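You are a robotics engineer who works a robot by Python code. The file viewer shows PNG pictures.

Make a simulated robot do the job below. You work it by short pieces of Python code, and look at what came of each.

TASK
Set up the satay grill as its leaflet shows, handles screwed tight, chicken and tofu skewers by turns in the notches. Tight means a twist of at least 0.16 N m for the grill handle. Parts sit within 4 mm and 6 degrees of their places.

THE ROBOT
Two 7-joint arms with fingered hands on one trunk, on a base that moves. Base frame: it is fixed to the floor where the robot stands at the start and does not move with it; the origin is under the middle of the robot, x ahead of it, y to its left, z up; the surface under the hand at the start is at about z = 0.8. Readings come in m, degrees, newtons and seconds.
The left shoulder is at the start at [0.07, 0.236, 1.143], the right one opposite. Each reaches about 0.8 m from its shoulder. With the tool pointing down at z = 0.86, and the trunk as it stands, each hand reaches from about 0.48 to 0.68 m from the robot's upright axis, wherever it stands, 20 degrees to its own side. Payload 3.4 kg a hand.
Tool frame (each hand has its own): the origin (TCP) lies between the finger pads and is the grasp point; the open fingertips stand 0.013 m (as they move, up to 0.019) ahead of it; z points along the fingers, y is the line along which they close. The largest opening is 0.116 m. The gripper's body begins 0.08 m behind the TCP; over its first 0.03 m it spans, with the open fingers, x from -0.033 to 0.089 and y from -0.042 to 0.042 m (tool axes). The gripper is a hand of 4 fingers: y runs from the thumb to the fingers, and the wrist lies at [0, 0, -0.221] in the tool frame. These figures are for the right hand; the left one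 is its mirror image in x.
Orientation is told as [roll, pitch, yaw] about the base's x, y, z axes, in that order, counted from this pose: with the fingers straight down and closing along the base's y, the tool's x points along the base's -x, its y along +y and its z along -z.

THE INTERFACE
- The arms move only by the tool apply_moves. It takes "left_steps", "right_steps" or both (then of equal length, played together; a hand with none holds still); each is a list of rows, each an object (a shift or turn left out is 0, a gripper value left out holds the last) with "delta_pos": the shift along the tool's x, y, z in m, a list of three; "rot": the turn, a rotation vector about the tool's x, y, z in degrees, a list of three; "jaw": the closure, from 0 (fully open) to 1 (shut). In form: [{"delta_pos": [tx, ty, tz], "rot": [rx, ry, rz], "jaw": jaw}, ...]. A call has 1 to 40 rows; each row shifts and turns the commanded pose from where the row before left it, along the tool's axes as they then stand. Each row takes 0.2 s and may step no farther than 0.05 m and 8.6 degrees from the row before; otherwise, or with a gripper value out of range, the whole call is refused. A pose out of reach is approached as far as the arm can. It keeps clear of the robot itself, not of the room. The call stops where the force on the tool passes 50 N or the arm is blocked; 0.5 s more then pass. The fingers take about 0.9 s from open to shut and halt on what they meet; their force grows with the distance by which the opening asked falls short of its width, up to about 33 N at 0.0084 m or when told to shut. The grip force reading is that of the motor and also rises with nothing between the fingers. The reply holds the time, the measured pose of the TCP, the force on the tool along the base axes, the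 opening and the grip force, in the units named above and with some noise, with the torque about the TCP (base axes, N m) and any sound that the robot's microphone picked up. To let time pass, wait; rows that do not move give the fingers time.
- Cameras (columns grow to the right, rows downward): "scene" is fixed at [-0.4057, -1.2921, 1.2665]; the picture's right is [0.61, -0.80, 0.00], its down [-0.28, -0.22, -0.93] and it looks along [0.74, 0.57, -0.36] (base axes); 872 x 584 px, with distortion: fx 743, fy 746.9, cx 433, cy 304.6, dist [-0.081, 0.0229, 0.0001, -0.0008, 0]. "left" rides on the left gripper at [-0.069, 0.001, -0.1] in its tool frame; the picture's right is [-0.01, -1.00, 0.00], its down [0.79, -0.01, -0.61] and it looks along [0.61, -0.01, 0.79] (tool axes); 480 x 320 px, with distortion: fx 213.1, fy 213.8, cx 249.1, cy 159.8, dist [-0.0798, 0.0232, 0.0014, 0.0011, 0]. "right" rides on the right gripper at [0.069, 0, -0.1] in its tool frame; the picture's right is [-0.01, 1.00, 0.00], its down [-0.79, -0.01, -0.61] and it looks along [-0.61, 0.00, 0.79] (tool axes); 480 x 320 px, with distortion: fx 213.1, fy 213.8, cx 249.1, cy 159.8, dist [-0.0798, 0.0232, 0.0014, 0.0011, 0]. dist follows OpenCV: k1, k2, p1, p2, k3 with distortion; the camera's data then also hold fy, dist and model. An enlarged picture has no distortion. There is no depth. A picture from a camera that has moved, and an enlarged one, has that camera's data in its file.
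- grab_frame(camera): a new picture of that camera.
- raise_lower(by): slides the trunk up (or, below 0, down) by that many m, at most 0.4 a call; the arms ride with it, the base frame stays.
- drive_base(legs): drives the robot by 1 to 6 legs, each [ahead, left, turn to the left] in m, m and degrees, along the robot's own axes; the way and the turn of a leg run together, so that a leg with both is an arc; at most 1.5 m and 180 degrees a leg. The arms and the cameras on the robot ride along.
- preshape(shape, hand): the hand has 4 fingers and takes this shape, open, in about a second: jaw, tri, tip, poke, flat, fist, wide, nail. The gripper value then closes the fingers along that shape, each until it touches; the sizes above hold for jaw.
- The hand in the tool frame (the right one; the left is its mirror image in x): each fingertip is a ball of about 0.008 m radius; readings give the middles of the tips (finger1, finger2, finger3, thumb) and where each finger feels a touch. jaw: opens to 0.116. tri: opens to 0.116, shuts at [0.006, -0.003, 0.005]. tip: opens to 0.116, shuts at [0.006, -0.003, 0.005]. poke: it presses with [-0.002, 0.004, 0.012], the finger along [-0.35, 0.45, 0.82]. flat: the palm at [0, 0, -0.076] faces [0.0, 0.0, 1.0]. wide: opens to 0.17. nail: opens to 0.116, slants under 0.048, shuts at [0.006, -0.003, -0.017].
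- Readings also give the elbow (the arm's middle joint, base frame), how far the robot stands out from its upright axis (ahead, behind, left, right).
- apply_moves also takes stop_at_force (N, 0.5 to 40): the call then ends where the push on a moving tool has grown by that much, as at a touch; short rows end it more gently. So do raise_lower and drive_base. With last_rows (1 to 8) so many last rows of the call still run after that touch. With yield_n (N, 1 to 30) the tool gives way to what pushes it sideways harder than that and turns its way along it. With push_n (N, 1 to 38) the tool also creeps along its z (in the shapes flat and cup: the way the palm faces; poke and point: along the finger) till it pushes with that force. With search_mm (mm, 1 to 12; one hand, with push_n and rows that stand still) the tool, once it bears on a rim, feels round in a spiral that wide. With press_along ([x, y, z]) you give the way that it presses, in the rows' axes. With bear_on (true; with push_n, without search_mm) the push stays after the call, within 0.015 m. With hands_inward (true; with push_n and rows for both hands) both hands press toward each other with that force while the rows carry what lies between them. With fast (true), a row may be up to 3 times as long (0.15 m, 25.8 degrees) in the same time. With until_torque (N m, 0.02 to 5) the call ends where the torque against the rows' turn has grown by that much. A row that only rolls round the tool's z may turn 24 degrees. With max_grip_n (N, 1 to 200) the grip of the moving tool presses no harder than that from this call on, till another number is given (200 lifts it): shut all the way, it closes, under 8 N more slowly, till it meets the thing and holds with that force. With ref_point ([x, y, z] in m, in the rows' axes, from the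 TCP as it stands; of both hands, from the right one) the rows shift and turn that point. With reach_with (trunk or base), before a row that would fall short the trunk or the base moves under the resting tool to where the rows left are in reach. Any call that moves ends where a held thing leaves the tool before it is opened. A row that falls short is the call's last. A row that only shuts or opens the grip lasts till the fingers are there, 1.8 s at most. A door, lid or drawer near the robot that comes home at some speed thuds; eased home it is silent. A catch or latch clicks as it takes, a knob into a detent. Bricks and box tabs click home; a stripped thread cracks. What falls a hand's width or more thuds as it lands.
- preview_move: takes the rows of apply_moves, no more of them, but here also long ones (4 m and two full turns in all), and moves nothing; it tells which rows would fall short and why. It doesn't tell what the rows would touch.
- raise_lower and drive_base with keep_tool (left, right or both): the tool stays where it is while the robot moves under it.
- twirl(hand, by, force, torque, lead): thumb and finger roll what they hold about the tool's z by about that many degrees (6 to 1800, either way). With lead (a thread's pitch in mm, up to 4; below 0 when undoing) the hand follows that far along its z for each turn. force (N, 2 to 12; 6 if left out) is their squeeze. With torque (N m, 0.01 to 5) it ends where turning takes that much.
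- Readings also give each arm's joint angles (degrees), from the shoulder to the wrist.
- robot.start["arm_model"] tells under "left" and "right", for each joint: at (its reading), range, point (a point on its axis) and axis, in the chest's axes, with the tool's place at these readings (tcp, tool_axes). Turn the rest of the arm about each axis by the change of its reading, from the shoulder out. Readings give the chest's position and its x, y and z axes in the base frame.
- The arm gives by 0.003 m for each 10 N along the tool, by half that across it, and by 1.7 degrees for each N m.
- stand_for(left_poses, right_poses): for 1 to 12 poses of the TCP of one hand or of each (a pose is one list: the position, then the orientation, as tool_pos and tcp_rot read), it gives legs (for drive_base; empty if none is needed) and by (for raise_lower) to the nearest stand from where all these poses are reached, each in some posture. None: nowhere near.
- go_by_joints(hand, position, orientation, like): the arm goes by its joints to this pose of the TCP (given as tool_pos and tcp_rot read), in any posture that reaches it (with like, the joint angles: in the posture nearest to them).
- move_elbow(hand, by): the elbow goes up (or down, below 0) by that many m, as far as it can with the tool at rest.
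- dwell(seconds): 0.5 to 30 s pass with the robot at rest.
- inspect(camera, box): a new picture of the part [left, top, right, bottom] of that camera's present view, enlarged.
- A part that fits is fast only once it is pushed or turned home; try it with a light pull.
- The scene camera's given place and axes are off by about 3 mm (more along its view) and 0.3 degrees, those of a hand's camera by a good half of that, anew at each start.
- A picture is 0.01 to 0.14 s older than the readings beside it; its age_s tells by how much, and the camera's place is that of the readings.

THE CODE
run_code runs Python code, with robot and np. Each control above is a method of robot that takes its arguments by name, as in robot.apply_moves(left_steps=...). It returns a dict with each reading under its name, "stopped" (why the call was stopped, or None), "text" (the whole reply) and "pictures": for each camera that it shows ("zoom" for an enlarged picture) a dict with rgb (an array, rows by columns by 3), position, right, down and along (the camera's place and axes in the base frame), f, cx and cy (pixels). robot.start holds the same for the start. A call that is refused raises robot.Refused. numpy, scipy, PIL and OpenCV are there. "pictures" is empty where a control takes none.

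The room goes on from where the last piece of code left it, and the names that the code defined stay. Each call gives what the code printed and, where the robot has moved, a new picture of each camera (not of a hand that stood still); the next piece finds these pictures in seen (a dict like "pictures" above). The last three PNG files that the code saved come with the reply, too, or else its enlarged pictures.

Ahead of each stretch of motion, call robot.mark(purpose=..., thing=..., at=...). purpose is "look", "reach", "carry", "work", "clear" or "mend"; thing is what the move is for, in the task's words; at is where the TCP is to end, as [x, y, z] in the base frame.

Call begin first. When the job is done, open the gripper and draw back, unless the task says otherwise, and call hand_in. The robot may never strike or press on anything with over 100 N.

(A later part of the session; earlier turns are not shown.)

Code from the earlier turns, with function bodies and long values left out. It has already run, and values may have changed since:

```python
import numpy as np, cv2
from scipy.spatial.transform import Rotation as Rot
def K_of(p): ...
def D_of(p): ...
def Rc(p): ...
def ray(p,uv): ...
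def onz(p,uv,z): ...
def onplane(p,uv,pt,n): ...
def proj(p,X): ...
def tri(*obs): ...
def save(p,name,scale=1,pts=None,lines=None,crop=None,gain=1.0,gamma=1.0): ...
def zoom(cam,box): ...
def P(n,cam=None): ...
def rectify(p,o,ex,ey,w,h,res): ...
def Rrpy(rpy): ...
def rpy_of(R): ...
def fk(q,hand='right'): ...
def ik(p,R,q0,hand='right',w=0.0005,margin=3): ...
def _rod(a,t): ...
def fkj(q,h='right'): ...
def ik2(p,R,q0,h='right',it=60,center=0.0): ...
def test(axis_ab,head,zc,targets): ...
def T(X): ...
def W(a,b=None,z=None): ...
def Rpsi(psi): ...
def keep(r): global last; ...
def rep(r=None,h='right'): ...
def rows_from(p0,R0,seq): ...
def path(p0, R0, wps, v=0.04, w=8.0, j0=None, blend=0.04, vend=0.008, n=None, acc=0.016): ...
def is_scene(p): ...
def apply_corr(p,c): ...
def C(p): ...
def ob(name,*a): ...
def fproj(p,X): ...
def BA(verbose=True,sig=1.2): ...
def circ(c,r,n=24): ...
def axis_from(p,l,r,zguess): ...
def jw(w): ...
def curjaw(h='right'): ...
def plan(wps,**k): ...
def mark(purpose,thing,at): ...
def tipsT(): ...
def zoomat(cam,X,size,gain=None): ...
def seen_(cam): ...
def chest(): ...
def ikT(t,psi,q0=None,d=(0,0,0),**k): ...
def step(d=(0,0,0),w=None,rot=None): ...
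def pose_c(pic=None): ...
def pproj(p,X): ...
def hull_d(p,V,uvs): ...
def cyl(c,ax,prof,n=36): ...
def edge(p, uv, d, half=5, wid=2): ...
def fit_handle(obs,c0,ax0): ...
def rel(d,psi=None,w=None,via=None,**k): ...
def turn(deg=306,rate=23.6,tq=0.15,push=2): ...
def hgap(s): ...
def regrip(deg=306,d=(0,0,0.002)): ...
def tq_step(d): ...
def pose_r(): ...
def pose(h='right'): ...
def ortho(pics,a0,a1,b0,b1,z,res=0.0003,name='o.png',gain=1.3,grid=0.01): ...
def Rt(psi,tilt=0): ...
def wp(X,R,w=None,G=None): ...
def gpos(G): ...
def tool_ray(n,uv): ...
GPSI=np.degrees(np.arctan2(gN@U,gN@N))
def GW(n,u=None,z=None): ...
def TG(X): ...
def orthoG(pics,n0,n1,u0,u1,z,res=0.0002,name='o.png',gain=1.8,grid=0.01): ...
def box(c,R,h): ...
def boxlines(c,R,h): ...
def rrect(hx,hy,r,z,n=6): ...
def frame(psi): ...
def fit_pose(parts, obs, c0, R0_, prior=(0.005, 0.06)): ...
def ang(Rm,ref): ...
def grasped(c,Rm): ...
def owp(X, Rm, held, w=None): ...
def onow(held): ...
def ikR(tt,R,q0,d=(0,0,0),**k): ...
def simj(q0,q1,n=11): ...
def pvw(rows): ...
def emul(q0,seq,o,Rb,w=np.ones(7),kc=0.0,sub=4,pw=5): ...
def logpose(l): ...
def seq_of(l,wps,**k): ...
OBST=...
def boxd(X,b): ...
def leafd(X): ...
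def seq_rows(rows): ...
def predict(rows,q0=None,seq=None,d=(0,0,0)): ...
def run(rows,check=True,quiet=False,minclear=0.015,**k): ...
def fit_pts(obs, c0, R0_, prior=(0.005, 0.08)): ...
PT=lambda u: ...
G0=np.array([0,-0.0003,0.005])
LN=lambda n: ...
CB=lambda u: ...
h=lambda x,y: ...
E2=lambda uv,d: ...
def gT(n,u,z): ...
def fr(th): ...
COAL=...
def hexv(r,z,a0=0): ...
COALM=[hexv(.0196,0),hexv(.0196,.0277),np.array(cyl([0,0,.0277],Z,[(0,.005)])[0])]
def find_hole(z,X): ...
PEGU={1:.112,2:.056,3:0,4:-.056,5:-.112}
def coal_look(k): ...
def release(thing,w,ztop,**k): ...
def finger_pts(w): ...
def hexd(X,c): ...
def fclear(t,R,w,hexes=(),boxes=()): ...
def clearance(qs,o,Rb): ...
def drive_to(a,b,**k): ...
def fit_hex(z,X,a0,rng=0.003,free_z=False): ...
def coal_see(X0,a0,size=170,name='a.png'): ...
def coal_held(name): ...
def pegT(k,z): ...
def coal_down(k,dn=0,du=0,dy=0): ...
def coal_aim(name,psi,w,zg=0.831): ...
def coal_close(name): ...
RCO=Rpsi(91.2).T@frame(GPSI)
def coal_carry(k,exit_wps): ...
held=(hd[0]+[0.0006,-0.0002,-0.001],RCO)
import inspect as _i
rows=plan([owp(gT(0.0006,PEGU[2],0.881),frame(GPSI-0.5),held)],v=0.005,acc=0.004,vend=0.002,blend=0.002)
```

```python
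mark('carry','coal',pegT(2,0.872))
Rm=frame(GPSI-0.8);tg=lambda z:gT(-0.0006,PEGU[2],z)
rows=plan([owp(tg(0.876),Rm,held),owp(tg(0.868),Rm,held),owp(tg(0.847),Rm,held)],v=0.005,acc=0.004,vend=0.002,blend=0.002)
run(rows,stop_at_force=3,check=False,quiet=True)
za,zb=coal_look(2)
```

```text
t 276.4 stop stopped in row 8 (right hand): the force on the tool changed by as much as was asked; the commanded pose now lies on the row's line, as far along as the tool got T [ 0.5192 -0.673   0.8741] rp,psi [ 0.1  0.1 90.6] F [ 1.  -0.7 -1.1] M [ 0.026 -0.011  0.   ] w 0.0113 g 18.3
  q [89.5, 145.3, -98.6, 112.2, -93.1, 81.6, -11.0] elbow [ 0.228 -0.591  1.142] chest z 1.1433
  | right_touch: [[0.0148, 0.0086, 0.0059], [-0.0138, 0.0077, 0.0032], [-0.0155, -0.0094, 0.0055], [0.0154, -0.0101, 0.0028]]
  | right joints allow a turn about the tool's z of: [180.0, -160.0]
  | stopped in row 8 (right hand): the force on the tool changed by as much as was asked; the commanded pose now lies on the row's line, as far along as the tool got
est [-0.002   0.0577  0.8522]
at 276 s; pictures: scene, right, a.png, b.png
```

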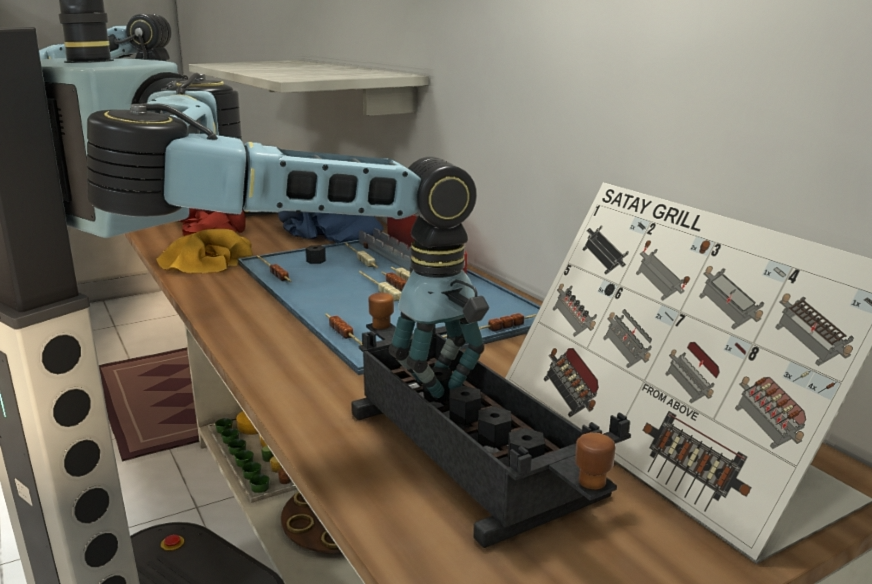

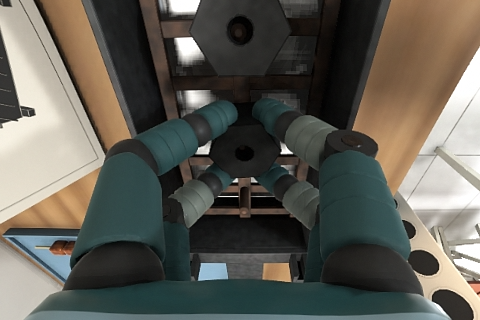

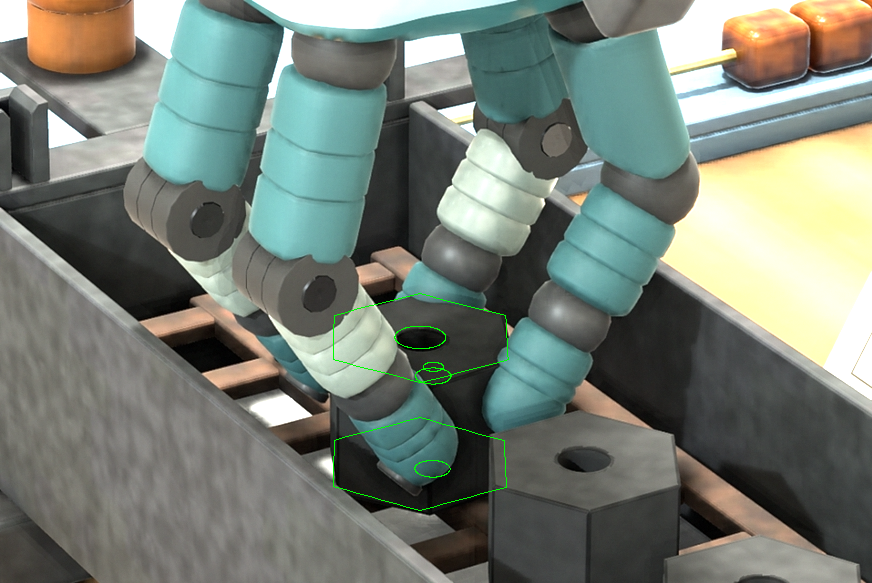

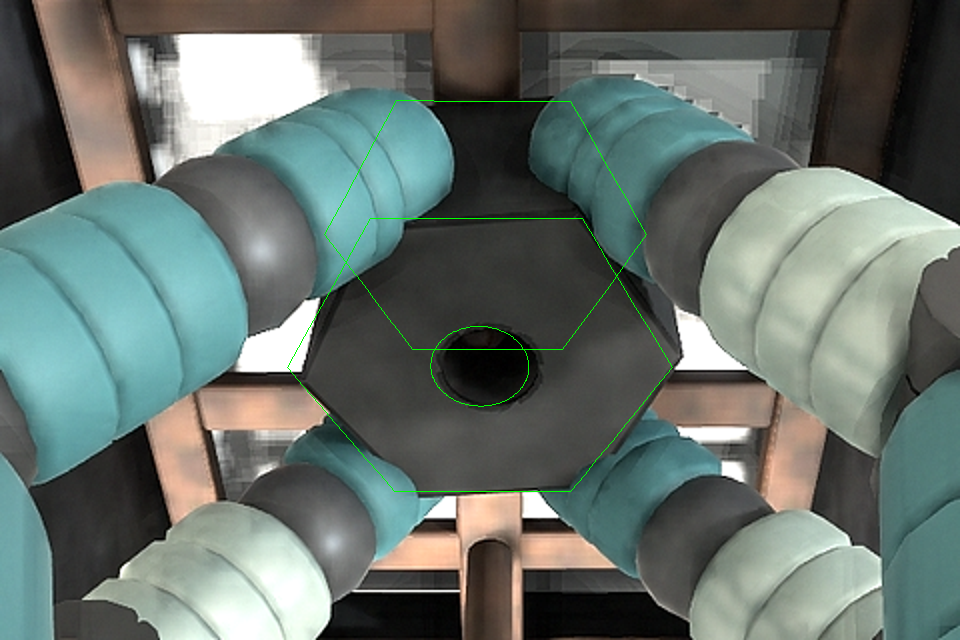

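```python
release('coal',0.032,0.935)
print(COAL, OBST)
c=COAL['D']
for psi in (90+c[2],150+c[2]):
    rows=plan([((0.55,-0.60,0.972),90,0.030),((0.625,-0.43,0.965),90,0.028),((0.635,-0.24,0.905),psi,0.028),((c[0],-0.09,0.862),psi,0.028),((c[0],c[1],0.861),psi,0.028)],blend=0.04)
    print(psi,len(rows),robot.preview_move(right_steps=rows)['text'][:200]);print(predict(rows)[1])
za=zoomat('right',W(pegT(2,0.879)),200)
save(za,'a.png',2,lines=[W(pegT(k,0.8512))+L@frame(GPSI).T for L in COALM[1:] for k in (2,3)],gain=1.6)
```

```text
{'A': (0.5278, -0.1552, 1.5), 'B': (0.5842, 0.0308, 5.4), 'C': (0.639, 0.0622, 5.9), 'D': (0.6348, 0.0112, -25.4), 'E': (0.8025, -0.2805, -28.2)} {'hL': ((0.502, -0.541, 0.8), (0.537, -0.506, 0.928)), 'hR': ((0.506, -0.957, 0.8), (0.541, -0.922, 0.928)), 'grill': ((0.466, -0.9, 0.8), (0.615, -0.563, 0.886)), 'table': ((0.335, -1.6, 0.76), (0.92, 0.8, 0.84)), 'shelf': ((0.56, 0.03, 1.14), (0.95, 0.85, 1.162)), 'wall': ((0.915, -2, 0), (1.0, 2, 2)), 'shield0': ((0.86, -0.205, 0.8), (0.87, 0.125, 0.892)), 'brk': ((0.76, 0.06, 1.08), (0.95, 0.85, 1.15))}
64.6 21 every row is in reach
right fingertips at the last pose, as now bent (base frame): [[0.561, -0.229, 0.857], [0.589, -0.204, 0.857], [0.622, -0.239, 0.857], [0.593, -0.265, 0.857]]
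q [76, 17, -84, 87, -103, 91, 117] elbow [ 0.613 -0.293  1.085] err 0.0 clear {'shelf': (0.017, 'wrist'), 'table': (0.089, 'palm'), 'brk': (0.094, 'wrist')}
124.6 21 every row is in reach
right fingertips at the last pose, as now bent (base frame): [[0.572, -0.258, 0.857], [0.564, -0.221, 0.857], [0.611, -0.211, 0.857], [0.619, -0.248, 0.857]]
q [77, 17, -85, 87, -103, 91, 57] elbow [ 0.613 -0.293  1.086] err 0.0 clear {'shelf': (0.017, 'wrist'), 'table': (0.089, 'palm'), 'brk': (0.094, 'wrist')}
at 279 s; pictures: scene, right, a.png
```

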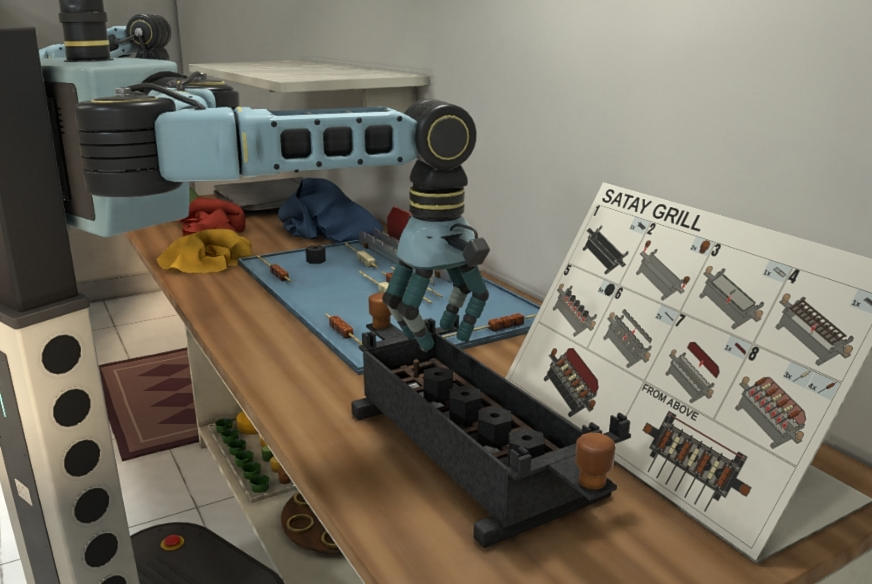

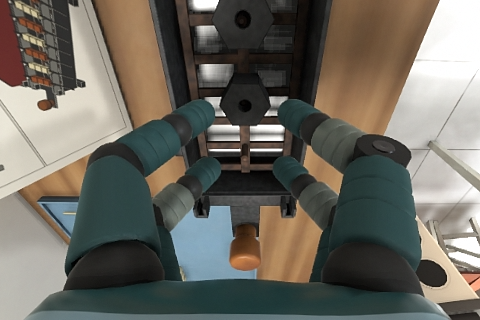

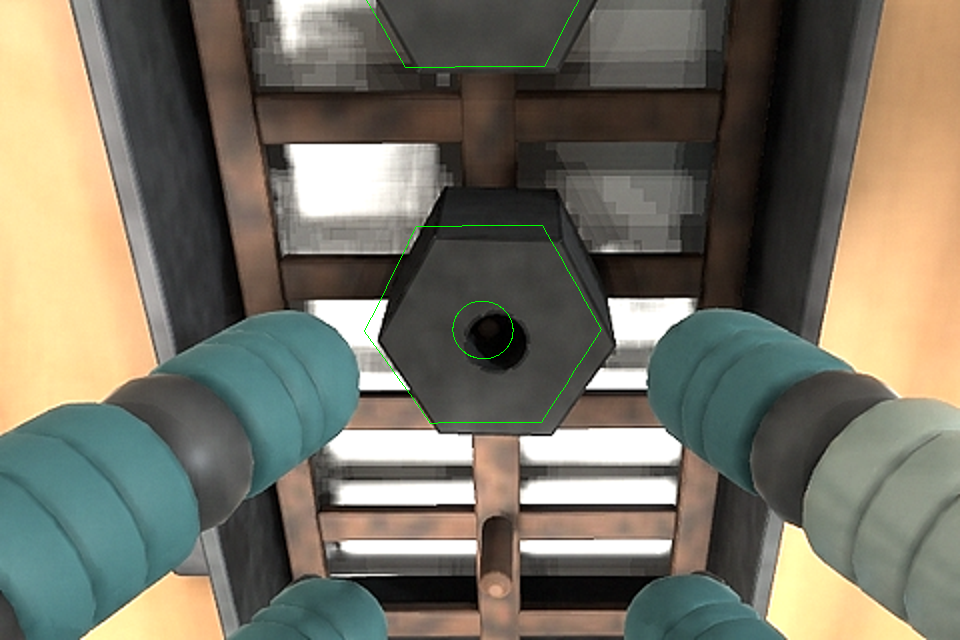

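```python
c=COAL['D'];psi=150+c[2]
mark('reach','coal',(c[0],c[1],0.831))
rows=plan([((0.55,-0.60,0.972),92,0.030),((0.625,-0.43,0.965),100,0.028),((0.635,-0.24,0.905),psi,0.028),((c[0],-0.09,0.862),psi,0.028),((c[0],c[1],0.861),psi,0.028)],blend=0.04)
run(rows,minclear=0.012)
X,a=coal_see(W(c[0],c[1],0.8364),c[2],150);p,R=pose_c();print(T(X-(p+R@G0)))
```

```text
pred q [77, 17, -85, 87, -102, 91, 57] elbow [ 0.613 -0.293  1.087] err 0.0 clear {'shelf': (0.017, 'wrist'), 'table': (0.089, 'palm'), 'brk': (0.094, 'wrist')}
t 283.8 stop None T [0.6369 0.0098 0.8625] rp,psi [ -0.1   0.  124.6] F [-0.2 -0.6 -0.2] M [ 0.028 -0.042 -0.02 ] w 0.0285 g 0.1
  q [77.3, 17.6, -84.8, 87.8, -102.3, 90.7, 57.4] elbow [ 0.618 -0.296  1.088] chest z 1.1438
  | right joints allow a turn about the tool's z of: [130.0, -230.0]
coal [0.6349 0.012  0.8364] yaw -24.6 score 12.0 11.0
[-0.0013  0.0005 -0.0226]
at 284 s; pictures: scene, right, a.png
```

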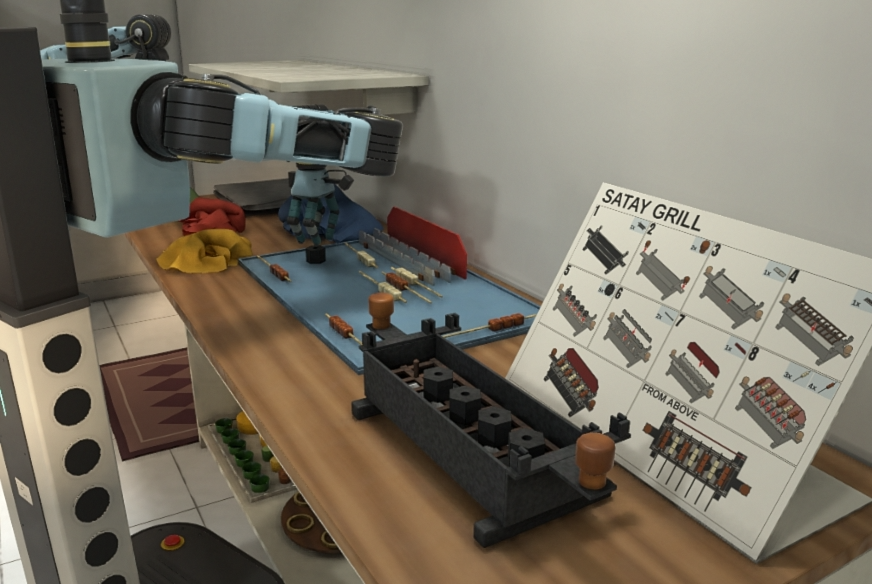

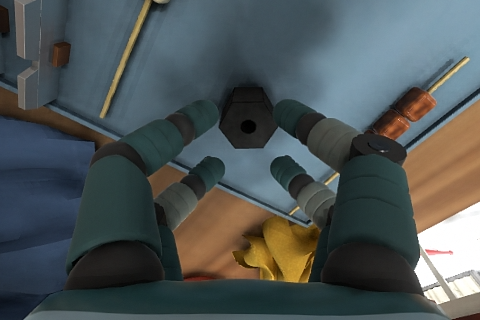

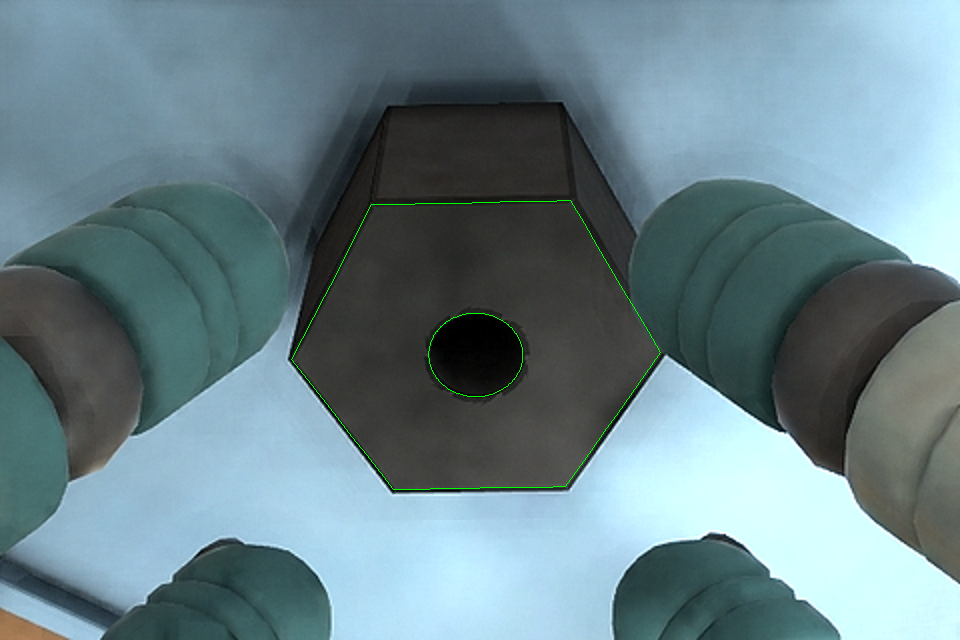

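```python
zr_a=zoom('right',[0,0,165,110]);zr_b=zoom('right',[0,20,165,130])
coal_aim('D',psi,0.028)
coal_close('D')
hd=coal_held('D')
```

```text
coal [0.6349 0.012  0.8364] yaw -25.0 score 12.0 11.1
off [-0.0013  0.0005 -0.0226]
coal [0.6347 0.0116 0.8364] yaw -24.7 score 12.0 10.8
off [0.0001 0.0011 0.0106]
t 287.4 stop None T [0.6359 0.0104 0.8304] rp,psi [  0.    0.2 125. ] F [0.3 1.2 0.2] M [ 0.007  0.035 -0.01 ] w 0.0129 g 17.7
  q [74.5, 17.1, -87.0, 86.2, -104.8, 87.4, 56.4] elbow [ 0.614 -0.295  1.074] chest z 1.1438
  | right_touch: [[0.014, 0.0102, 0.0059], [-0.0135, 0.0085, 0.0035], [-0.0147, -0.0097, 0.0062], [0.0153, -0.0101, 0.0019]]
  | right joints allow a turn about the tool's z of: [120.0, -230.0]
coal [0.6355 0.0111 0.8366] yaw -21.3 score 12.0 10.4
held [ 0.0006 -0.0011  0.0219]
at 287 s; pictures: scene, right, a.png, b.png
```

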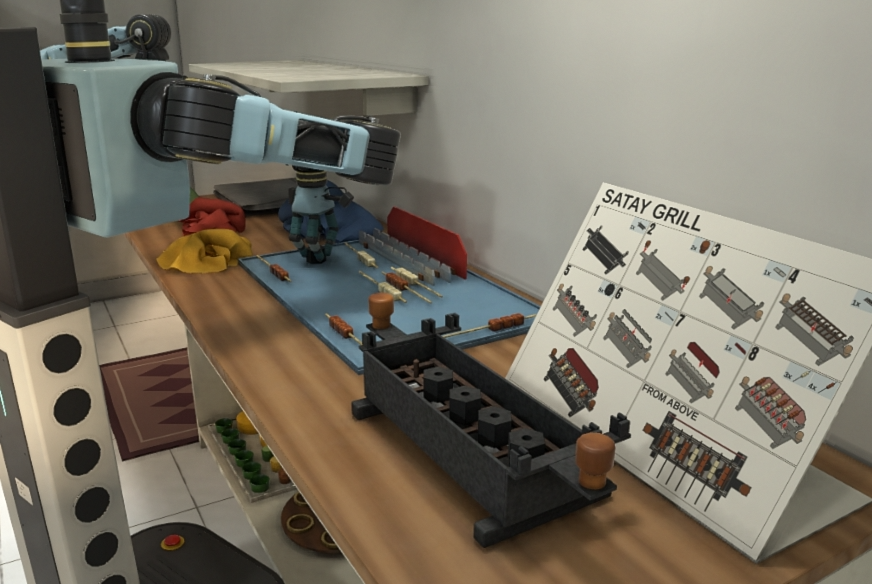

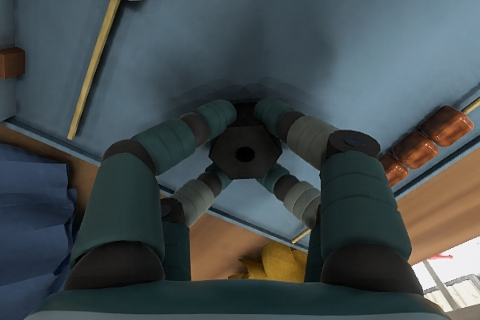

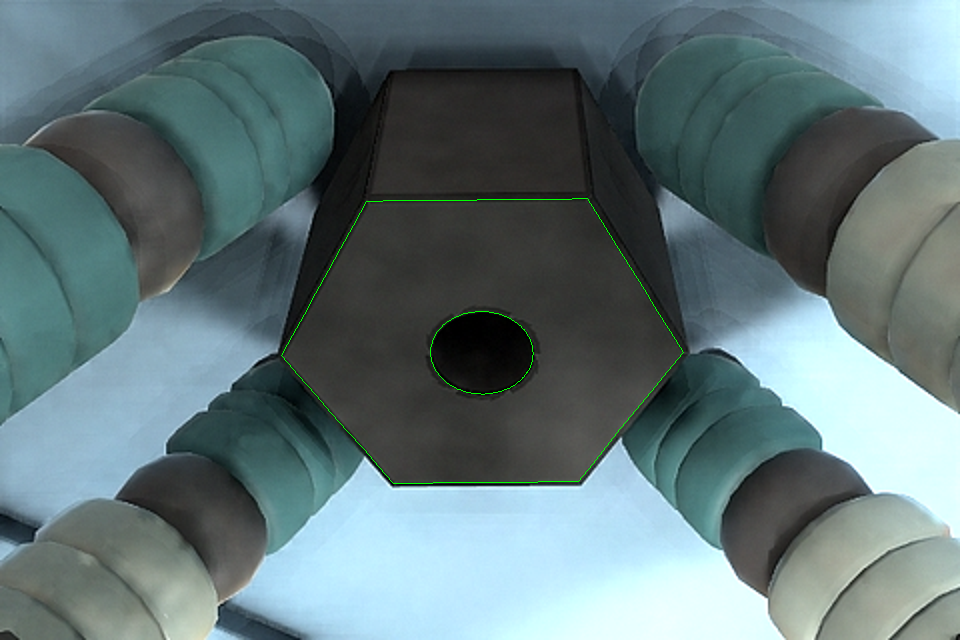

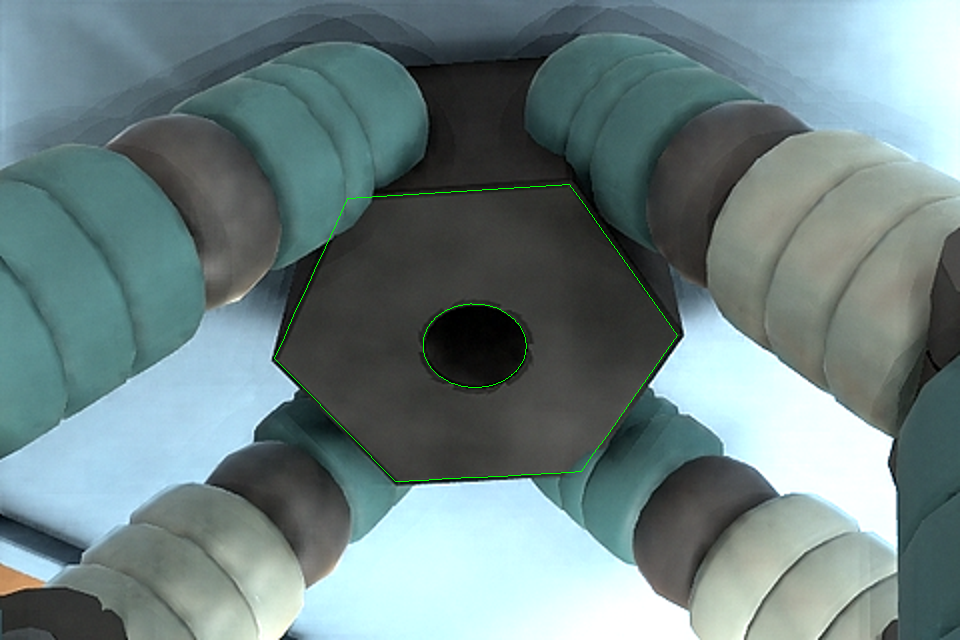

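```python
held=(hd[0]+[0.0006,-0.0002,-0.001],RCO)
t=T(pose()[0])
Rm=frame(GPSI-0.8)
wps=[((t[0],t[1]-0.004,0.858),125),((0.633,-0.09,0.864),124),((0.632,-0.24,0.915),115),((0.625,-0.43,0.965),102),owp(gT(0.035,0.155,0.945),Rm,held),owp(pegT(1,0.918),Rm,held),owp(pegT(1,0.886),Rm,held)]
rows=plan(wps,blend=0.03)
print(len(rows),robot.preview_move(right_steps=rows)['text'][:600]);print(predict(rows)[1])
rows2=plan(wps+[owp(pegT(1,0.847),Rm,held)],blend=0.03)
print(len(rows2),robot.preview_move(right_steps=rows2)['text'][:600]);print(predict(rows2)[1])
```

```text
21 right hand would fall short: row 19, 20 (row 19: joint 2 at its end (1 is at the shoulder); short by 0.004 m and 0.0 degrees; another posture of the arm reaches the last pose; with reach_with the robot looks for a place from which the rows are in reach)
right fingertips at the last pose, as now bent (base frame): [[0.224, -0.782, 0.9], [0.24, -0.747, 0.903], [0.261, -0.756, 0.9], [0.248, -0.792, 0.904]]
q [75, 148, -91, 124, -84, 76, -2] elbow [ 0.222 -0.579  1.199] err 2.2 clear {'shelf': (0.026, 'wrist'), 'table': (0.069, 'palm'), 'hL': (0.076, 'palm')}
22 right hand would fall short: row 19 (row 19: joint 2 at its end (1 is at the shoulder); short by 0.008 m and 0.0 degrees; another posture of the arm reaches the last pose; with reach_with the robot looks for a place from which the rows are in reach)
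right fingertips at the last pose, as now bent (base frame): [[0.225, -0.782, 0.861], [0.24, -0.747, 0.864], [0.261, -0.756, 0.861], [0.248, -0.791, 0.865]]
q [79, 146, -98, 123, -90, 73, -1] elbow [ 0.227 -0.585  1.182] err 2.7 clear {'shelf': (0.026, 'wrist'), 'hL': (0.049, 'palm'), 'grill': (0.051, 'palm')}
at 287 s; pictures: scene
```

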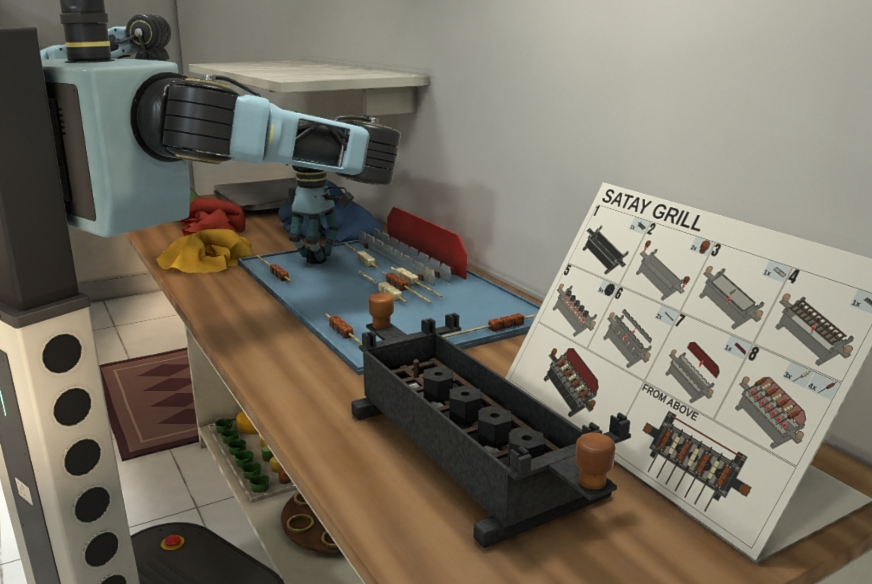

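```python
def pv(rows):
    s=robot.preview_move(right_steps=rows)['text'];return s.split('\n')[0][:230]
base=[((t[0],t[1]-0.004,0.858),125),((0.633,-0.09,0.864),124),((0.632,-0.24,0.915),115),((0.625,-0.43,0.965),102)]
for name,mid in [('a',[owp(gT(0.06,0.14,0.94),Rm,held),owp(gT(0.015,0.110,0.905),Rm,held)]),('b',[owp(gT(0.07,0.14,0.94),Rm,held),owp(gT(0.02,0.10,0.90),Rm,held)])]:
    r1=plan(base+mid,blend=0.03,vend=0.01)
    rall=plan(base+mid+[owp(pegT(1,0.886),Rm,held)],blend=0.03,acc=0.008,vend=0.002)
    print(name,len(r1),pv(r1));print(len(rall),pv(rall));print(predict(rall)[1])
    rall=plan(base+mid+[owp(pegT(1,0.886),Rm,held),owp(pegT(1,0.847),Rm,held)],blend=0.03,acc=0.008,vend=0.002)
    print(len(rall),pv(rall))
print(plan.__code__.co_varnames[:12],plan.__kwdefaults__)
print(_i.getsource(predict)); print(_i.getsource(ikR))
```

```text
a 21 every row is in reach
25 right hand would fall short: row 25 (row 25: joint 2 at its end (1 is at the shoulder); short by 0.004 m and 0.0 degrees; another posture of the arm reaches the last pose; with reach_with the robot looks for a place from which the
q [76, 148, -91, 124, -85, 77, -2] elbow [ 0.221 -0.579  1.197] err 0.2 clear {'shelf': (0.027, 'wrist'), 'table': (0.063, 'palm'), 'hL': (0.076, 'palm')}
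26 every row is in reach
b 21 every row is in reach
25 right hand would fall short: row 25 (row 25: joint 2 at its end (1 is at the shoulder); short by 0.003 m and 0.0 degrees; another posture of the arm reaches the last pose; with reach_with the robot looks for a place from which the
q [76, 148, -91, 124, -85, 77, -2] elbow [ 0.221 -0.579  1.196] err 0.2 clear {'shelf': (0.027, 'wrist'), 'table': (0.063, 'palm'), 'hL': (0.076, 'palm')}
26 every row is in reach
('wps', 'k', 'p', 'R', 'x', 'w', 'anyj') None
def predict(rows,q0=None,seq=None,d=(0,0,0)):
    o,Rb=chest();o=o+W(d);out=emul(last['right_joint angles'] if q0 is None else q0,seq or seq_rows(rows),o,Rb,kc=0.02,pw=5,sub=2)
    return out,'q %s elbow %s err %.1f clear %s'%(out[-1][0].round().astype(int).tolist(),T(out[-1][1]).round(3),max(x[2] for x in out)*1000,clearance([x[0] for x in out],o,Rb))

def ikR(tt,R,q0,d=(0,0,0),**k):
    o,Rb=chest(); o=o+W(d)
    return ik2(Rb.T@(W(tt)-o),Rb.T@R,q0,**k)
at 287 s; pictures: scene
```

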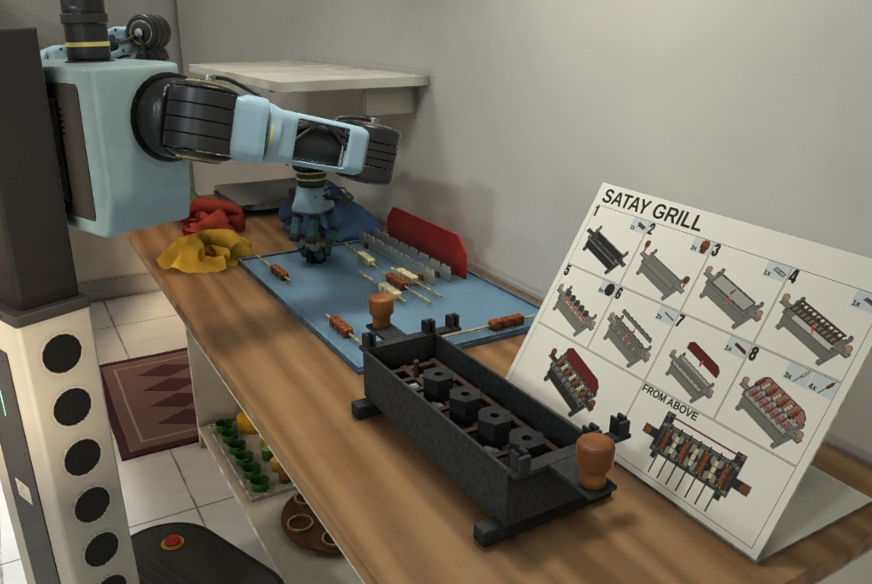

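```python
o,Rb=chest();q0=np.array(last['right_joint angles'])
def line(pts,n=8):
    out=[]
    for (X0,R0),(X1,R1) in zip(pts[:-1],pts[1:]):
        rv=Rot.from_matrix(R0.T@R1).as_rotvec()
        for s in np.linspace(0,1,n+1)[1:]:
            out.append((W(np.array(X0)*(1-s)+np.array(X1)*s),R0@Rot.from_rotvec(rv*s).as_matrix()))
    return out
print(seq_rows(rows)[0])
```

```text
(array([ 0.5915, -0.2338,  0.8304]), array([[ 0.2164, -0.9763,  0.0008],
       [-0.9763, -0.2164, -0.0034],
       [ 0.0035,  0.    , -1.    ]]))
at 287 s; pictures: none, as the robot has not moved
```

```python
def sim(wps,d=(0,0,0),q0=None,n=8,verbose=True):
    o,Rb=chest();o=o+W(d);q=np.array(last['right_joint angles'] if q0 is None else q0,float)
    P0,Rq,_,_=fkj(q);cur=(T(o+Rb@P0),Rb@Rq);res=[]
    for w_ in wps:
        R=Rpsi(w_[1]) if np.isscalar(w_[1]) else w_[1];nx=(np.array(w_[0],float),R)
        seq=[(W(cur[0]),cur[1])]+line([cur,nx],n)
        out=emul(q,seq,o,Rb,kc=0.02,pw=5,sub=1);q=out[-1][0];cur=nx
        ps=fkj(q)[2];res.append(q)
        if verbose: print(np.round(nx[0],3),'q',q.round().astype(int).tolist(),'el',T(out[-1][1]).round(3),'d %.3f'%np.linalg.norm(ps[5]-ps[1]),'err %.1f'%(max(x[2] for x in out)*1000),clearance([x[0] for x in out],o,Rb))
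    return res
qq=sim([((0.633,-0.16,0.868),120)])
for dz in (0.05,0.10):
    print('dz',dz)
    sim([((0.62,-0.43,0.975),102),((0.55,-0.58,0.965),90),((0.5206,-0.6195,0.907),90),((0.5206,-0.6195,0.872),90),((0.5206,-0.6195,0.94),90),((0.63,-0.43,0.965),90),((0.805,-0.073,0.87),Rt(90,-12)),((0.805,-0.073,0.838),Rt(90,-12)),((0.865,-0.04,0.88),Rt(90,-25)),((0.63,-0.43,0.965),90),((0.534,-0.35,0.822),0),((0.6,-0.5,0.97),90),((0.52,-0.8575,0.91),0)],d=(0,0,dz),q0=qq[-1])
```

```text
[ 0.633 -0.16   0.868] q [75, 54, -84, 120, -101, 89, 58] el [ 0.594 -0.462  1.101] d 0.341 err 0.0 {'shelf': (0.05, 'wrist'), 'table': (0.063, 'palm'), 'brk': (0.106, 'wrist')}
dz 0.05
[ 0.62  -0.43   0.975] q [77, 113, -80, 133, -87, 86, 31] el [ 0.379 -0.615  1.218] d 0.283 err 0.0 {'hL': (0.15, 'palm'), 'table': (0.152, 'palm'), 'leaf': (0.177, 'cam')}
[ 0.55  -0.58   0.965] q [78, 141, -88, 127, -86, 80, 8] el [ 0.25  -0.595  1.237] d 0.310 err 0.0 {'hL': (0.108, 'palm'), 'grill': (0.146, 'palm'), 'leaf': (0.172, 'cam')}
[ 0.521 -0.62   0.907] q [78, 144, -100, 122, -91, 70, 0] el [ 0.236 -0.589  1.233] d 0.332 err 0.0 {'hL': (0.076, 'palm'), 'grill': (0.088, 'palm'), 'table': (0.134, 'palm')}
[ 0.521 -0.62   0.872] q [78, 141, -107, 120, -94, 64, 1] el [ 0.248 -0.595  1.229] d 0.340 err 0.0 {'hL': (0.052, 'palm'), 'grill': (0.053, 'palm'), 'table': (0.099, 'palm')}
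[ 0.521 -0.62   0.94 ] q [75, 146, -94, 123, -86, 73, -1] el [ 0.231 -0.584  1.248] d 0.327 err 0.0 {'hL': (0.057, 'palm'), 'grill': (0.061, 'palm'), 'table': (0.107, 'palm')}
[ 0.63  -0.43   0.965] q [72, 111, -77, 131, -88, 83, 43] el [ 0.389 -0.613  1.224] d 0.293 err 0.0 {'hL': (0.089, 'palm'), 'grill': (0.124, 'palm'), 'table': (0.17, 'palm')}
[ 0.805 -0.073  0.87 ] q [72, 30, -79, 65, -98, 75, 55] el [ 0.615 -0.355  1.121] d 0.518 err 0.1 {'shield0': (0.059, 'palm'), 'wall': (0.067, 'palm'), 'table': (0.093, 'cam')}
[ 0.805 -0.073  0.838] q [69, 28, -80, 62, -99, 71, 54] el [ 0.612 -0.349  1.109] d 0.525 err 0.0 {'shield0': (0.034, 'palm'), 'table': (0.061, 'cam'), 'wall': (0.067, 'palm')}
[ 0.865 -0.04   0.88 ] q [72, 18, -71, 36, -89, 69, 34] el [ 0.613 -0.3    1.123] d 0.567 err 0.0 {'wall': (0.007, 'palm'), 'shield0': (0.025, 'cam'), 'table': (0.064, 'cam')}
[ 0.63  -0.43   0.965] q [67, 112, -74, 131, -87, 81, 43] el [ 0.39  -0.612  1.232] d 0.293 err 4.7 {'wall': (0.036, 'palm'), 'shield0': (0.049, 'cam'), 'table': (0.097, 'cam')}
[ 0.534 -0.35   0.822] q [54, 97, -96, 143, -123, 63, 166] el [ 0.449 -0.599  1.197] d 0.238 err 0.0 {'table': (0.049, 'palm'), 'hL': (0.072, 'cam'), 'grill': (0.143, 'cam')}
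[ 0.6  -0.5   0.97] q [63, 127, -75, 131, -82, 75, 27] el [ 0.324 -0.606  1.267] d 0.295 err 0.1 {'hL': (0.055, 'cam'), 'table': (0.067, 'palm'), 'grill': (0.121, 'cam')}
[ 0.52  -0.858  0.91 ] q [72, 118, -107, 51, -61, 71, 39] el [ 0.355 -0.616  1.218] d 0.546 err 0.7 {'hR': (0.069, 'palm'), 'grill': (0.091, 'palm'), 'hL': (0.109, 'palm')}
dz 0.1
[ 0.62  -0.43   0.975] q [72, 111, -85, 132, -93, 76, 32] el [ 0.388 -0.614  1.271] d 0.287 err 0.0 {'hL': (0.15, 'palm'), 'leaf': (0.177, 'cam'), 'grill': (0.181, 'cam')}
[ 0.55  -0.58   0.965] q [71, 138, -95, 126, -88, 67, 10] el [ 0.269 -0.598  1.303] d 0.315 err 0.0 {'hL': (0.108, 'palm'), 'grill': (0.146, 'palm'), 'leaf': (0.172, 'cam')}
[ 0.521 -0.62   0.907] q [71, 137, -108, 119, -92, 56, 2] el [ 0.267 -0.599  1.297] d 0.345 err 0.0 {'hL': (0.076, 'palm'), 'grill': (0.088, 'palm'), 'table': (0.134, 'palm')}
[ 0.521 -0.62   0.872] q [71, 133, -114, 115, -94, 51, 4] el [ 0.286 -0.606  1.288] d 0.358 err 0.0 {'hL': (0.052, 'palm'), 'grill': (0.053, 'palm'), 'table': (0.099, 'palm')}
[ 0.521 -0.62   0.94 ] q [68, 141, -101, 121, -87, 60, 0] el [ 0.258 -0.592  1.313] d 0.335 err 0.0 {'hL': (0.057, 'palm'), 'grill': (0.061, 'palm'), 'table': (0.107, 'palm')}
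[ 0.63  -0.43   0.965] q [67, 109, -83, 130, -94, 74, 44] el [ 0.401 -0.611  1.273] d 0.298 err 0.0 {'hL': (0.089, 'palm'), 'grill': (0.124, 'palm'), 'table': (0.17, 'palm')}
[ 0.805 -0.073  0.87 ] q [68, 27, -81, 59, -98, 69, 52] el [ 0.61  -0.344  1.154] d 0.530 err 0.1 {'shield0': (0.059, 'palm'), 'wall': (0.067, 'palm'), 'table': (0.093, 'cam')}
[ 0.805 -0.073  0.838] q [66, 25, -82, 54, -99, 66, 50] el [ 0.605 -0.333  1.141] d 0.541 err 0.0 {'shield0': (0.034, 'palm'), 'table': (0.061, 'cam'), 'wall': (0.067, 'palm')}
[ 0.865 -0.04   0.88 ] q [70, 10, -72, 19, -87, 65, 23] el [ 0.6   -0.261  1.161] d 0.579 err 0.2 {'wall': (0.007, 'palm'), 'shield0': (0.025, 'cam'), 'table': (0.064, 'cam')}
[ 0.63  -0.43   0.965] q [62, 109, -79, 130, -93, 72, 44] el [ 0.403 -0.61   1.28 ] d 0.298 err 24.5 {'wall': (0.038, 'palm'), 'shield0': (0.05, 'cam'), 'table': (0.097, 'cam')}
[ 0.534 -0.35   0.822] q [50, 90, -100, 136, -131, 57, 171] el [ 0.472 -0.588  1.223] d 0.272 err 0.0 {'table': (0.049, 'palm'), 'hL': (0.072, 'cam'), 'grill': (0.143, 'cam')}
[ 0.6  -0.5   0.97] q [57, 124, -80, 129, -87, 64, 29] el [ 0.345 -0.606  1.321] d 0.300 err 0.1 {'hL': (0.055, 'cam'), 'table': (0.068, 'palm'), 'grill': (0.121, 'cam')}
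[ 0.52  -0.858  0.91 ] q [75, 112, -122, 46, -50, 63, 35] el [ 0.378 -0.616  1.251] d 0.554 err 2.4 {'hR': (0.069, 'palm'), 'grill': (0.091, 'palm'), 'hL': (0.109, 'palm')}
at 287 s; pictures: none, as the robot has not moved
```

```python
mark('carry','coal',pegT(1,0.875))
t=T(pose()[0])
rows=plan([((t[0],t[1]-0.004,0.858),125),((0.633,-0.09,0.864),124),((0.632,-0.17,0.885),120)],blend=0.03)
run(rows,minclear=0.012,quiet=True)
keep(robot.raise_lower(by=0.06));rep()
rows=plan([((0.625,-0.43,0.965),102),owp(gT(0.04,0.15,0.942),Rm,held),owp(pegT(1,0.912),Rm,held),owp(pegT(1,0.885),Rm,held)],blend=0.03)
run(rows,minclear=0.012)
za,zb=coal_look(1)
```

```text
t 291.7 stop None T [ 0.6308 -0.169   0.9425] rp,psi [  0.2   0.  120. ] F [-0.   0.1 -0.2] M [-0.002  0.032  0.   ] w 0.0117 g 17.1
  q [76.1, 55.4, -82.6, 122.0, -98.8, 90.7, 58.5] elbow [ 0.594 -0.471  1.166] chest z 1.206
  | right_touch: [[0.0138, 0.0097, 0.0057], [-0.0139, 0.0082, 0.003], [-0.0143, -0.0097, 0.0055], [0.0147, -0.0097, 0.0031]]
pred q [75, 143, -102, 122, -91, 66, 0] elbow [ 0.239 -0.591  1.252] err 0.0 clear {'hL': (0.075, 'palm'), 'grill': (0.089, 'palm'), 'table': (0.135, 'palm')}
t 296.3 stop None T [ 0.5191 -0.6187  0.9051] rp,psi [ 0.2 -0.1 90.5] F [ 0.3  0.5 -0.4] M [ 0.004 -0.009  0.01 ] w 0.0109 g 17.6
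  q [76.9, 143.3, -102.3, 122.1, -91.6, 67.6, -0.1] elbow [ 0.237 -0.592  1.245] chest z 1.2042
  | right_touch: [[0.015, 0.0093, 0.0058], [-0.014, 0.0066, 0.0025], [-0.0149, -0.0103, 0.0051], [0.0143, -0.01, 0.0032]]
  | right joints allow a turn about the tool's z of: [170.0, -170.0]
est [-0.0007  0.1116  0.8848]
at 296 s; pictures: scene, right, left, a.png, b.png
```

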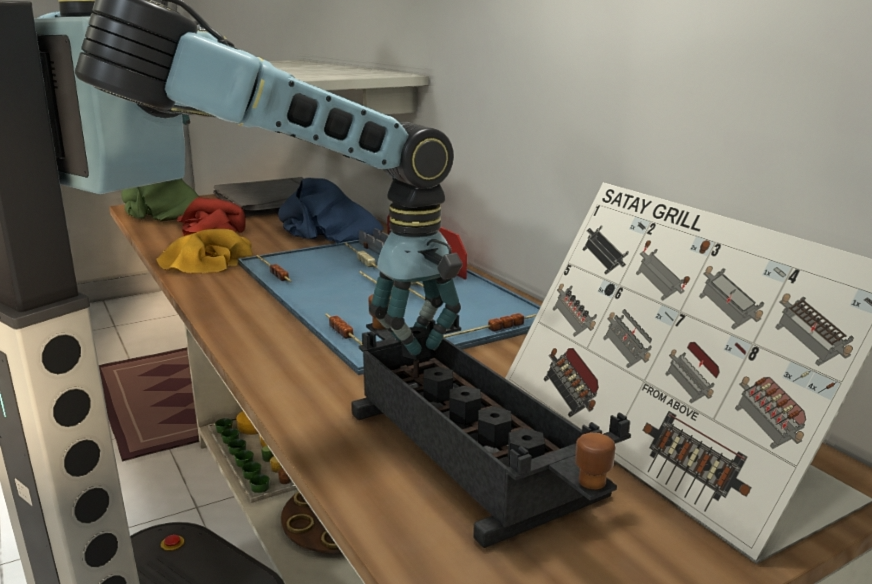

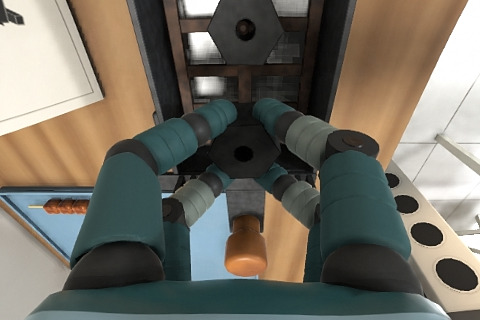

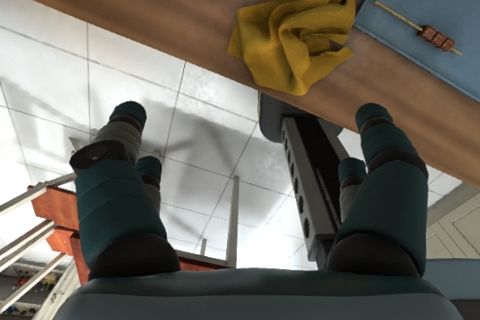

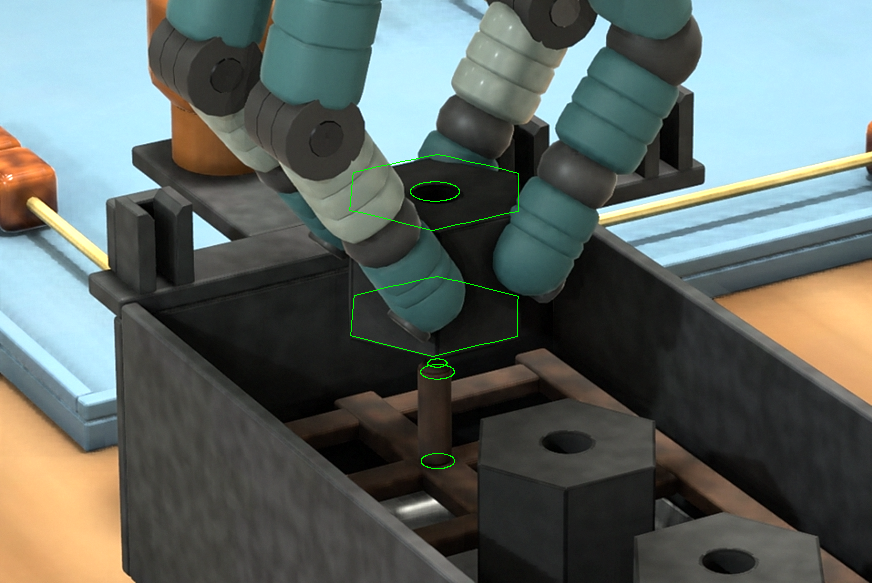

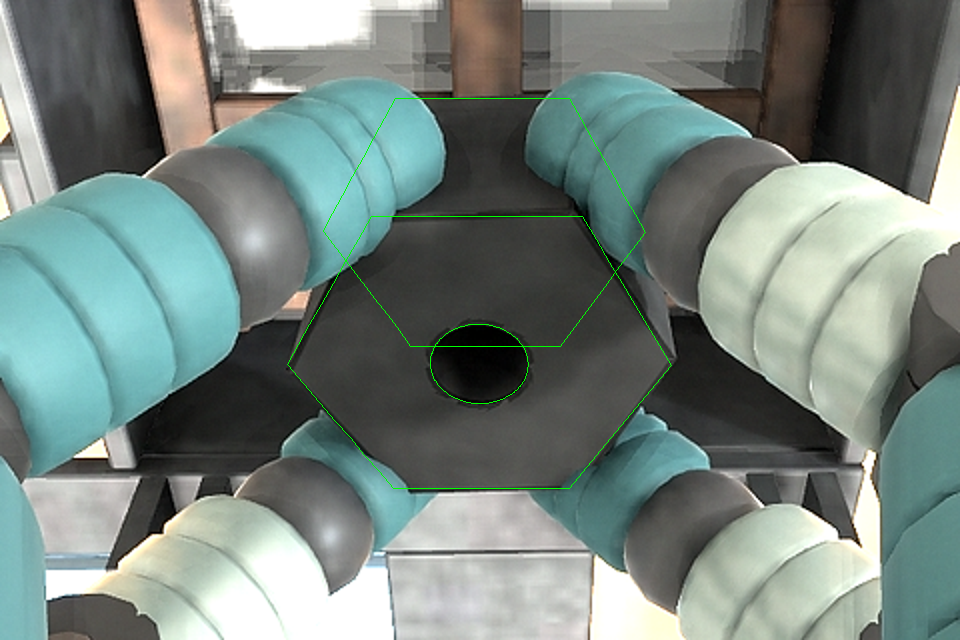

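```python
mark('carry','coal',pegT(1,0.872))
g=coal_down(1,dn=-0.0002,du=0,dy=-0.5)
za,zb=coal_look(1)
```

```text
t 298.7 stop stopped in row 9 (right hand): the force on the tool changed by as much as was asked; the commanded pose now lies on the row's line, as far along as the tool got T [ 0.5194 -0.6196  0.8736] rp,psi [-0.1  0.1 90.5] F [ 0.7 -0.2 -0.2] M [-0.005 -0.013 -0.01 ] w 0.0109 g 17.9
  q [74.8, 139.8, -107.8, 120.4, -94.0, 60.2, 1.8] elbow [ 0.253 -0.599  1.249] chest z 1.2044
  | right_touch: [[0.0154, 0.0095, 0.0057], [-0.0137, 0.0077, 0.0033], [-0.0151, -0.0087, 0.0059], [0.0154, -0.0097, 0.0022]]
  | right joints allow a turn about the tool's z of: [170.0, -170.0]
  | stopped in row 9 (right hand): the force on the tool changed by as much as was asked; the commanded pose now lies on the row's line, as far along as the tool got
est [0.0002 0.1117 0.8528]
est [0.0002 0.1117 0.8528]
at 299 s; pictures: scene, right, a.png, b.png
```

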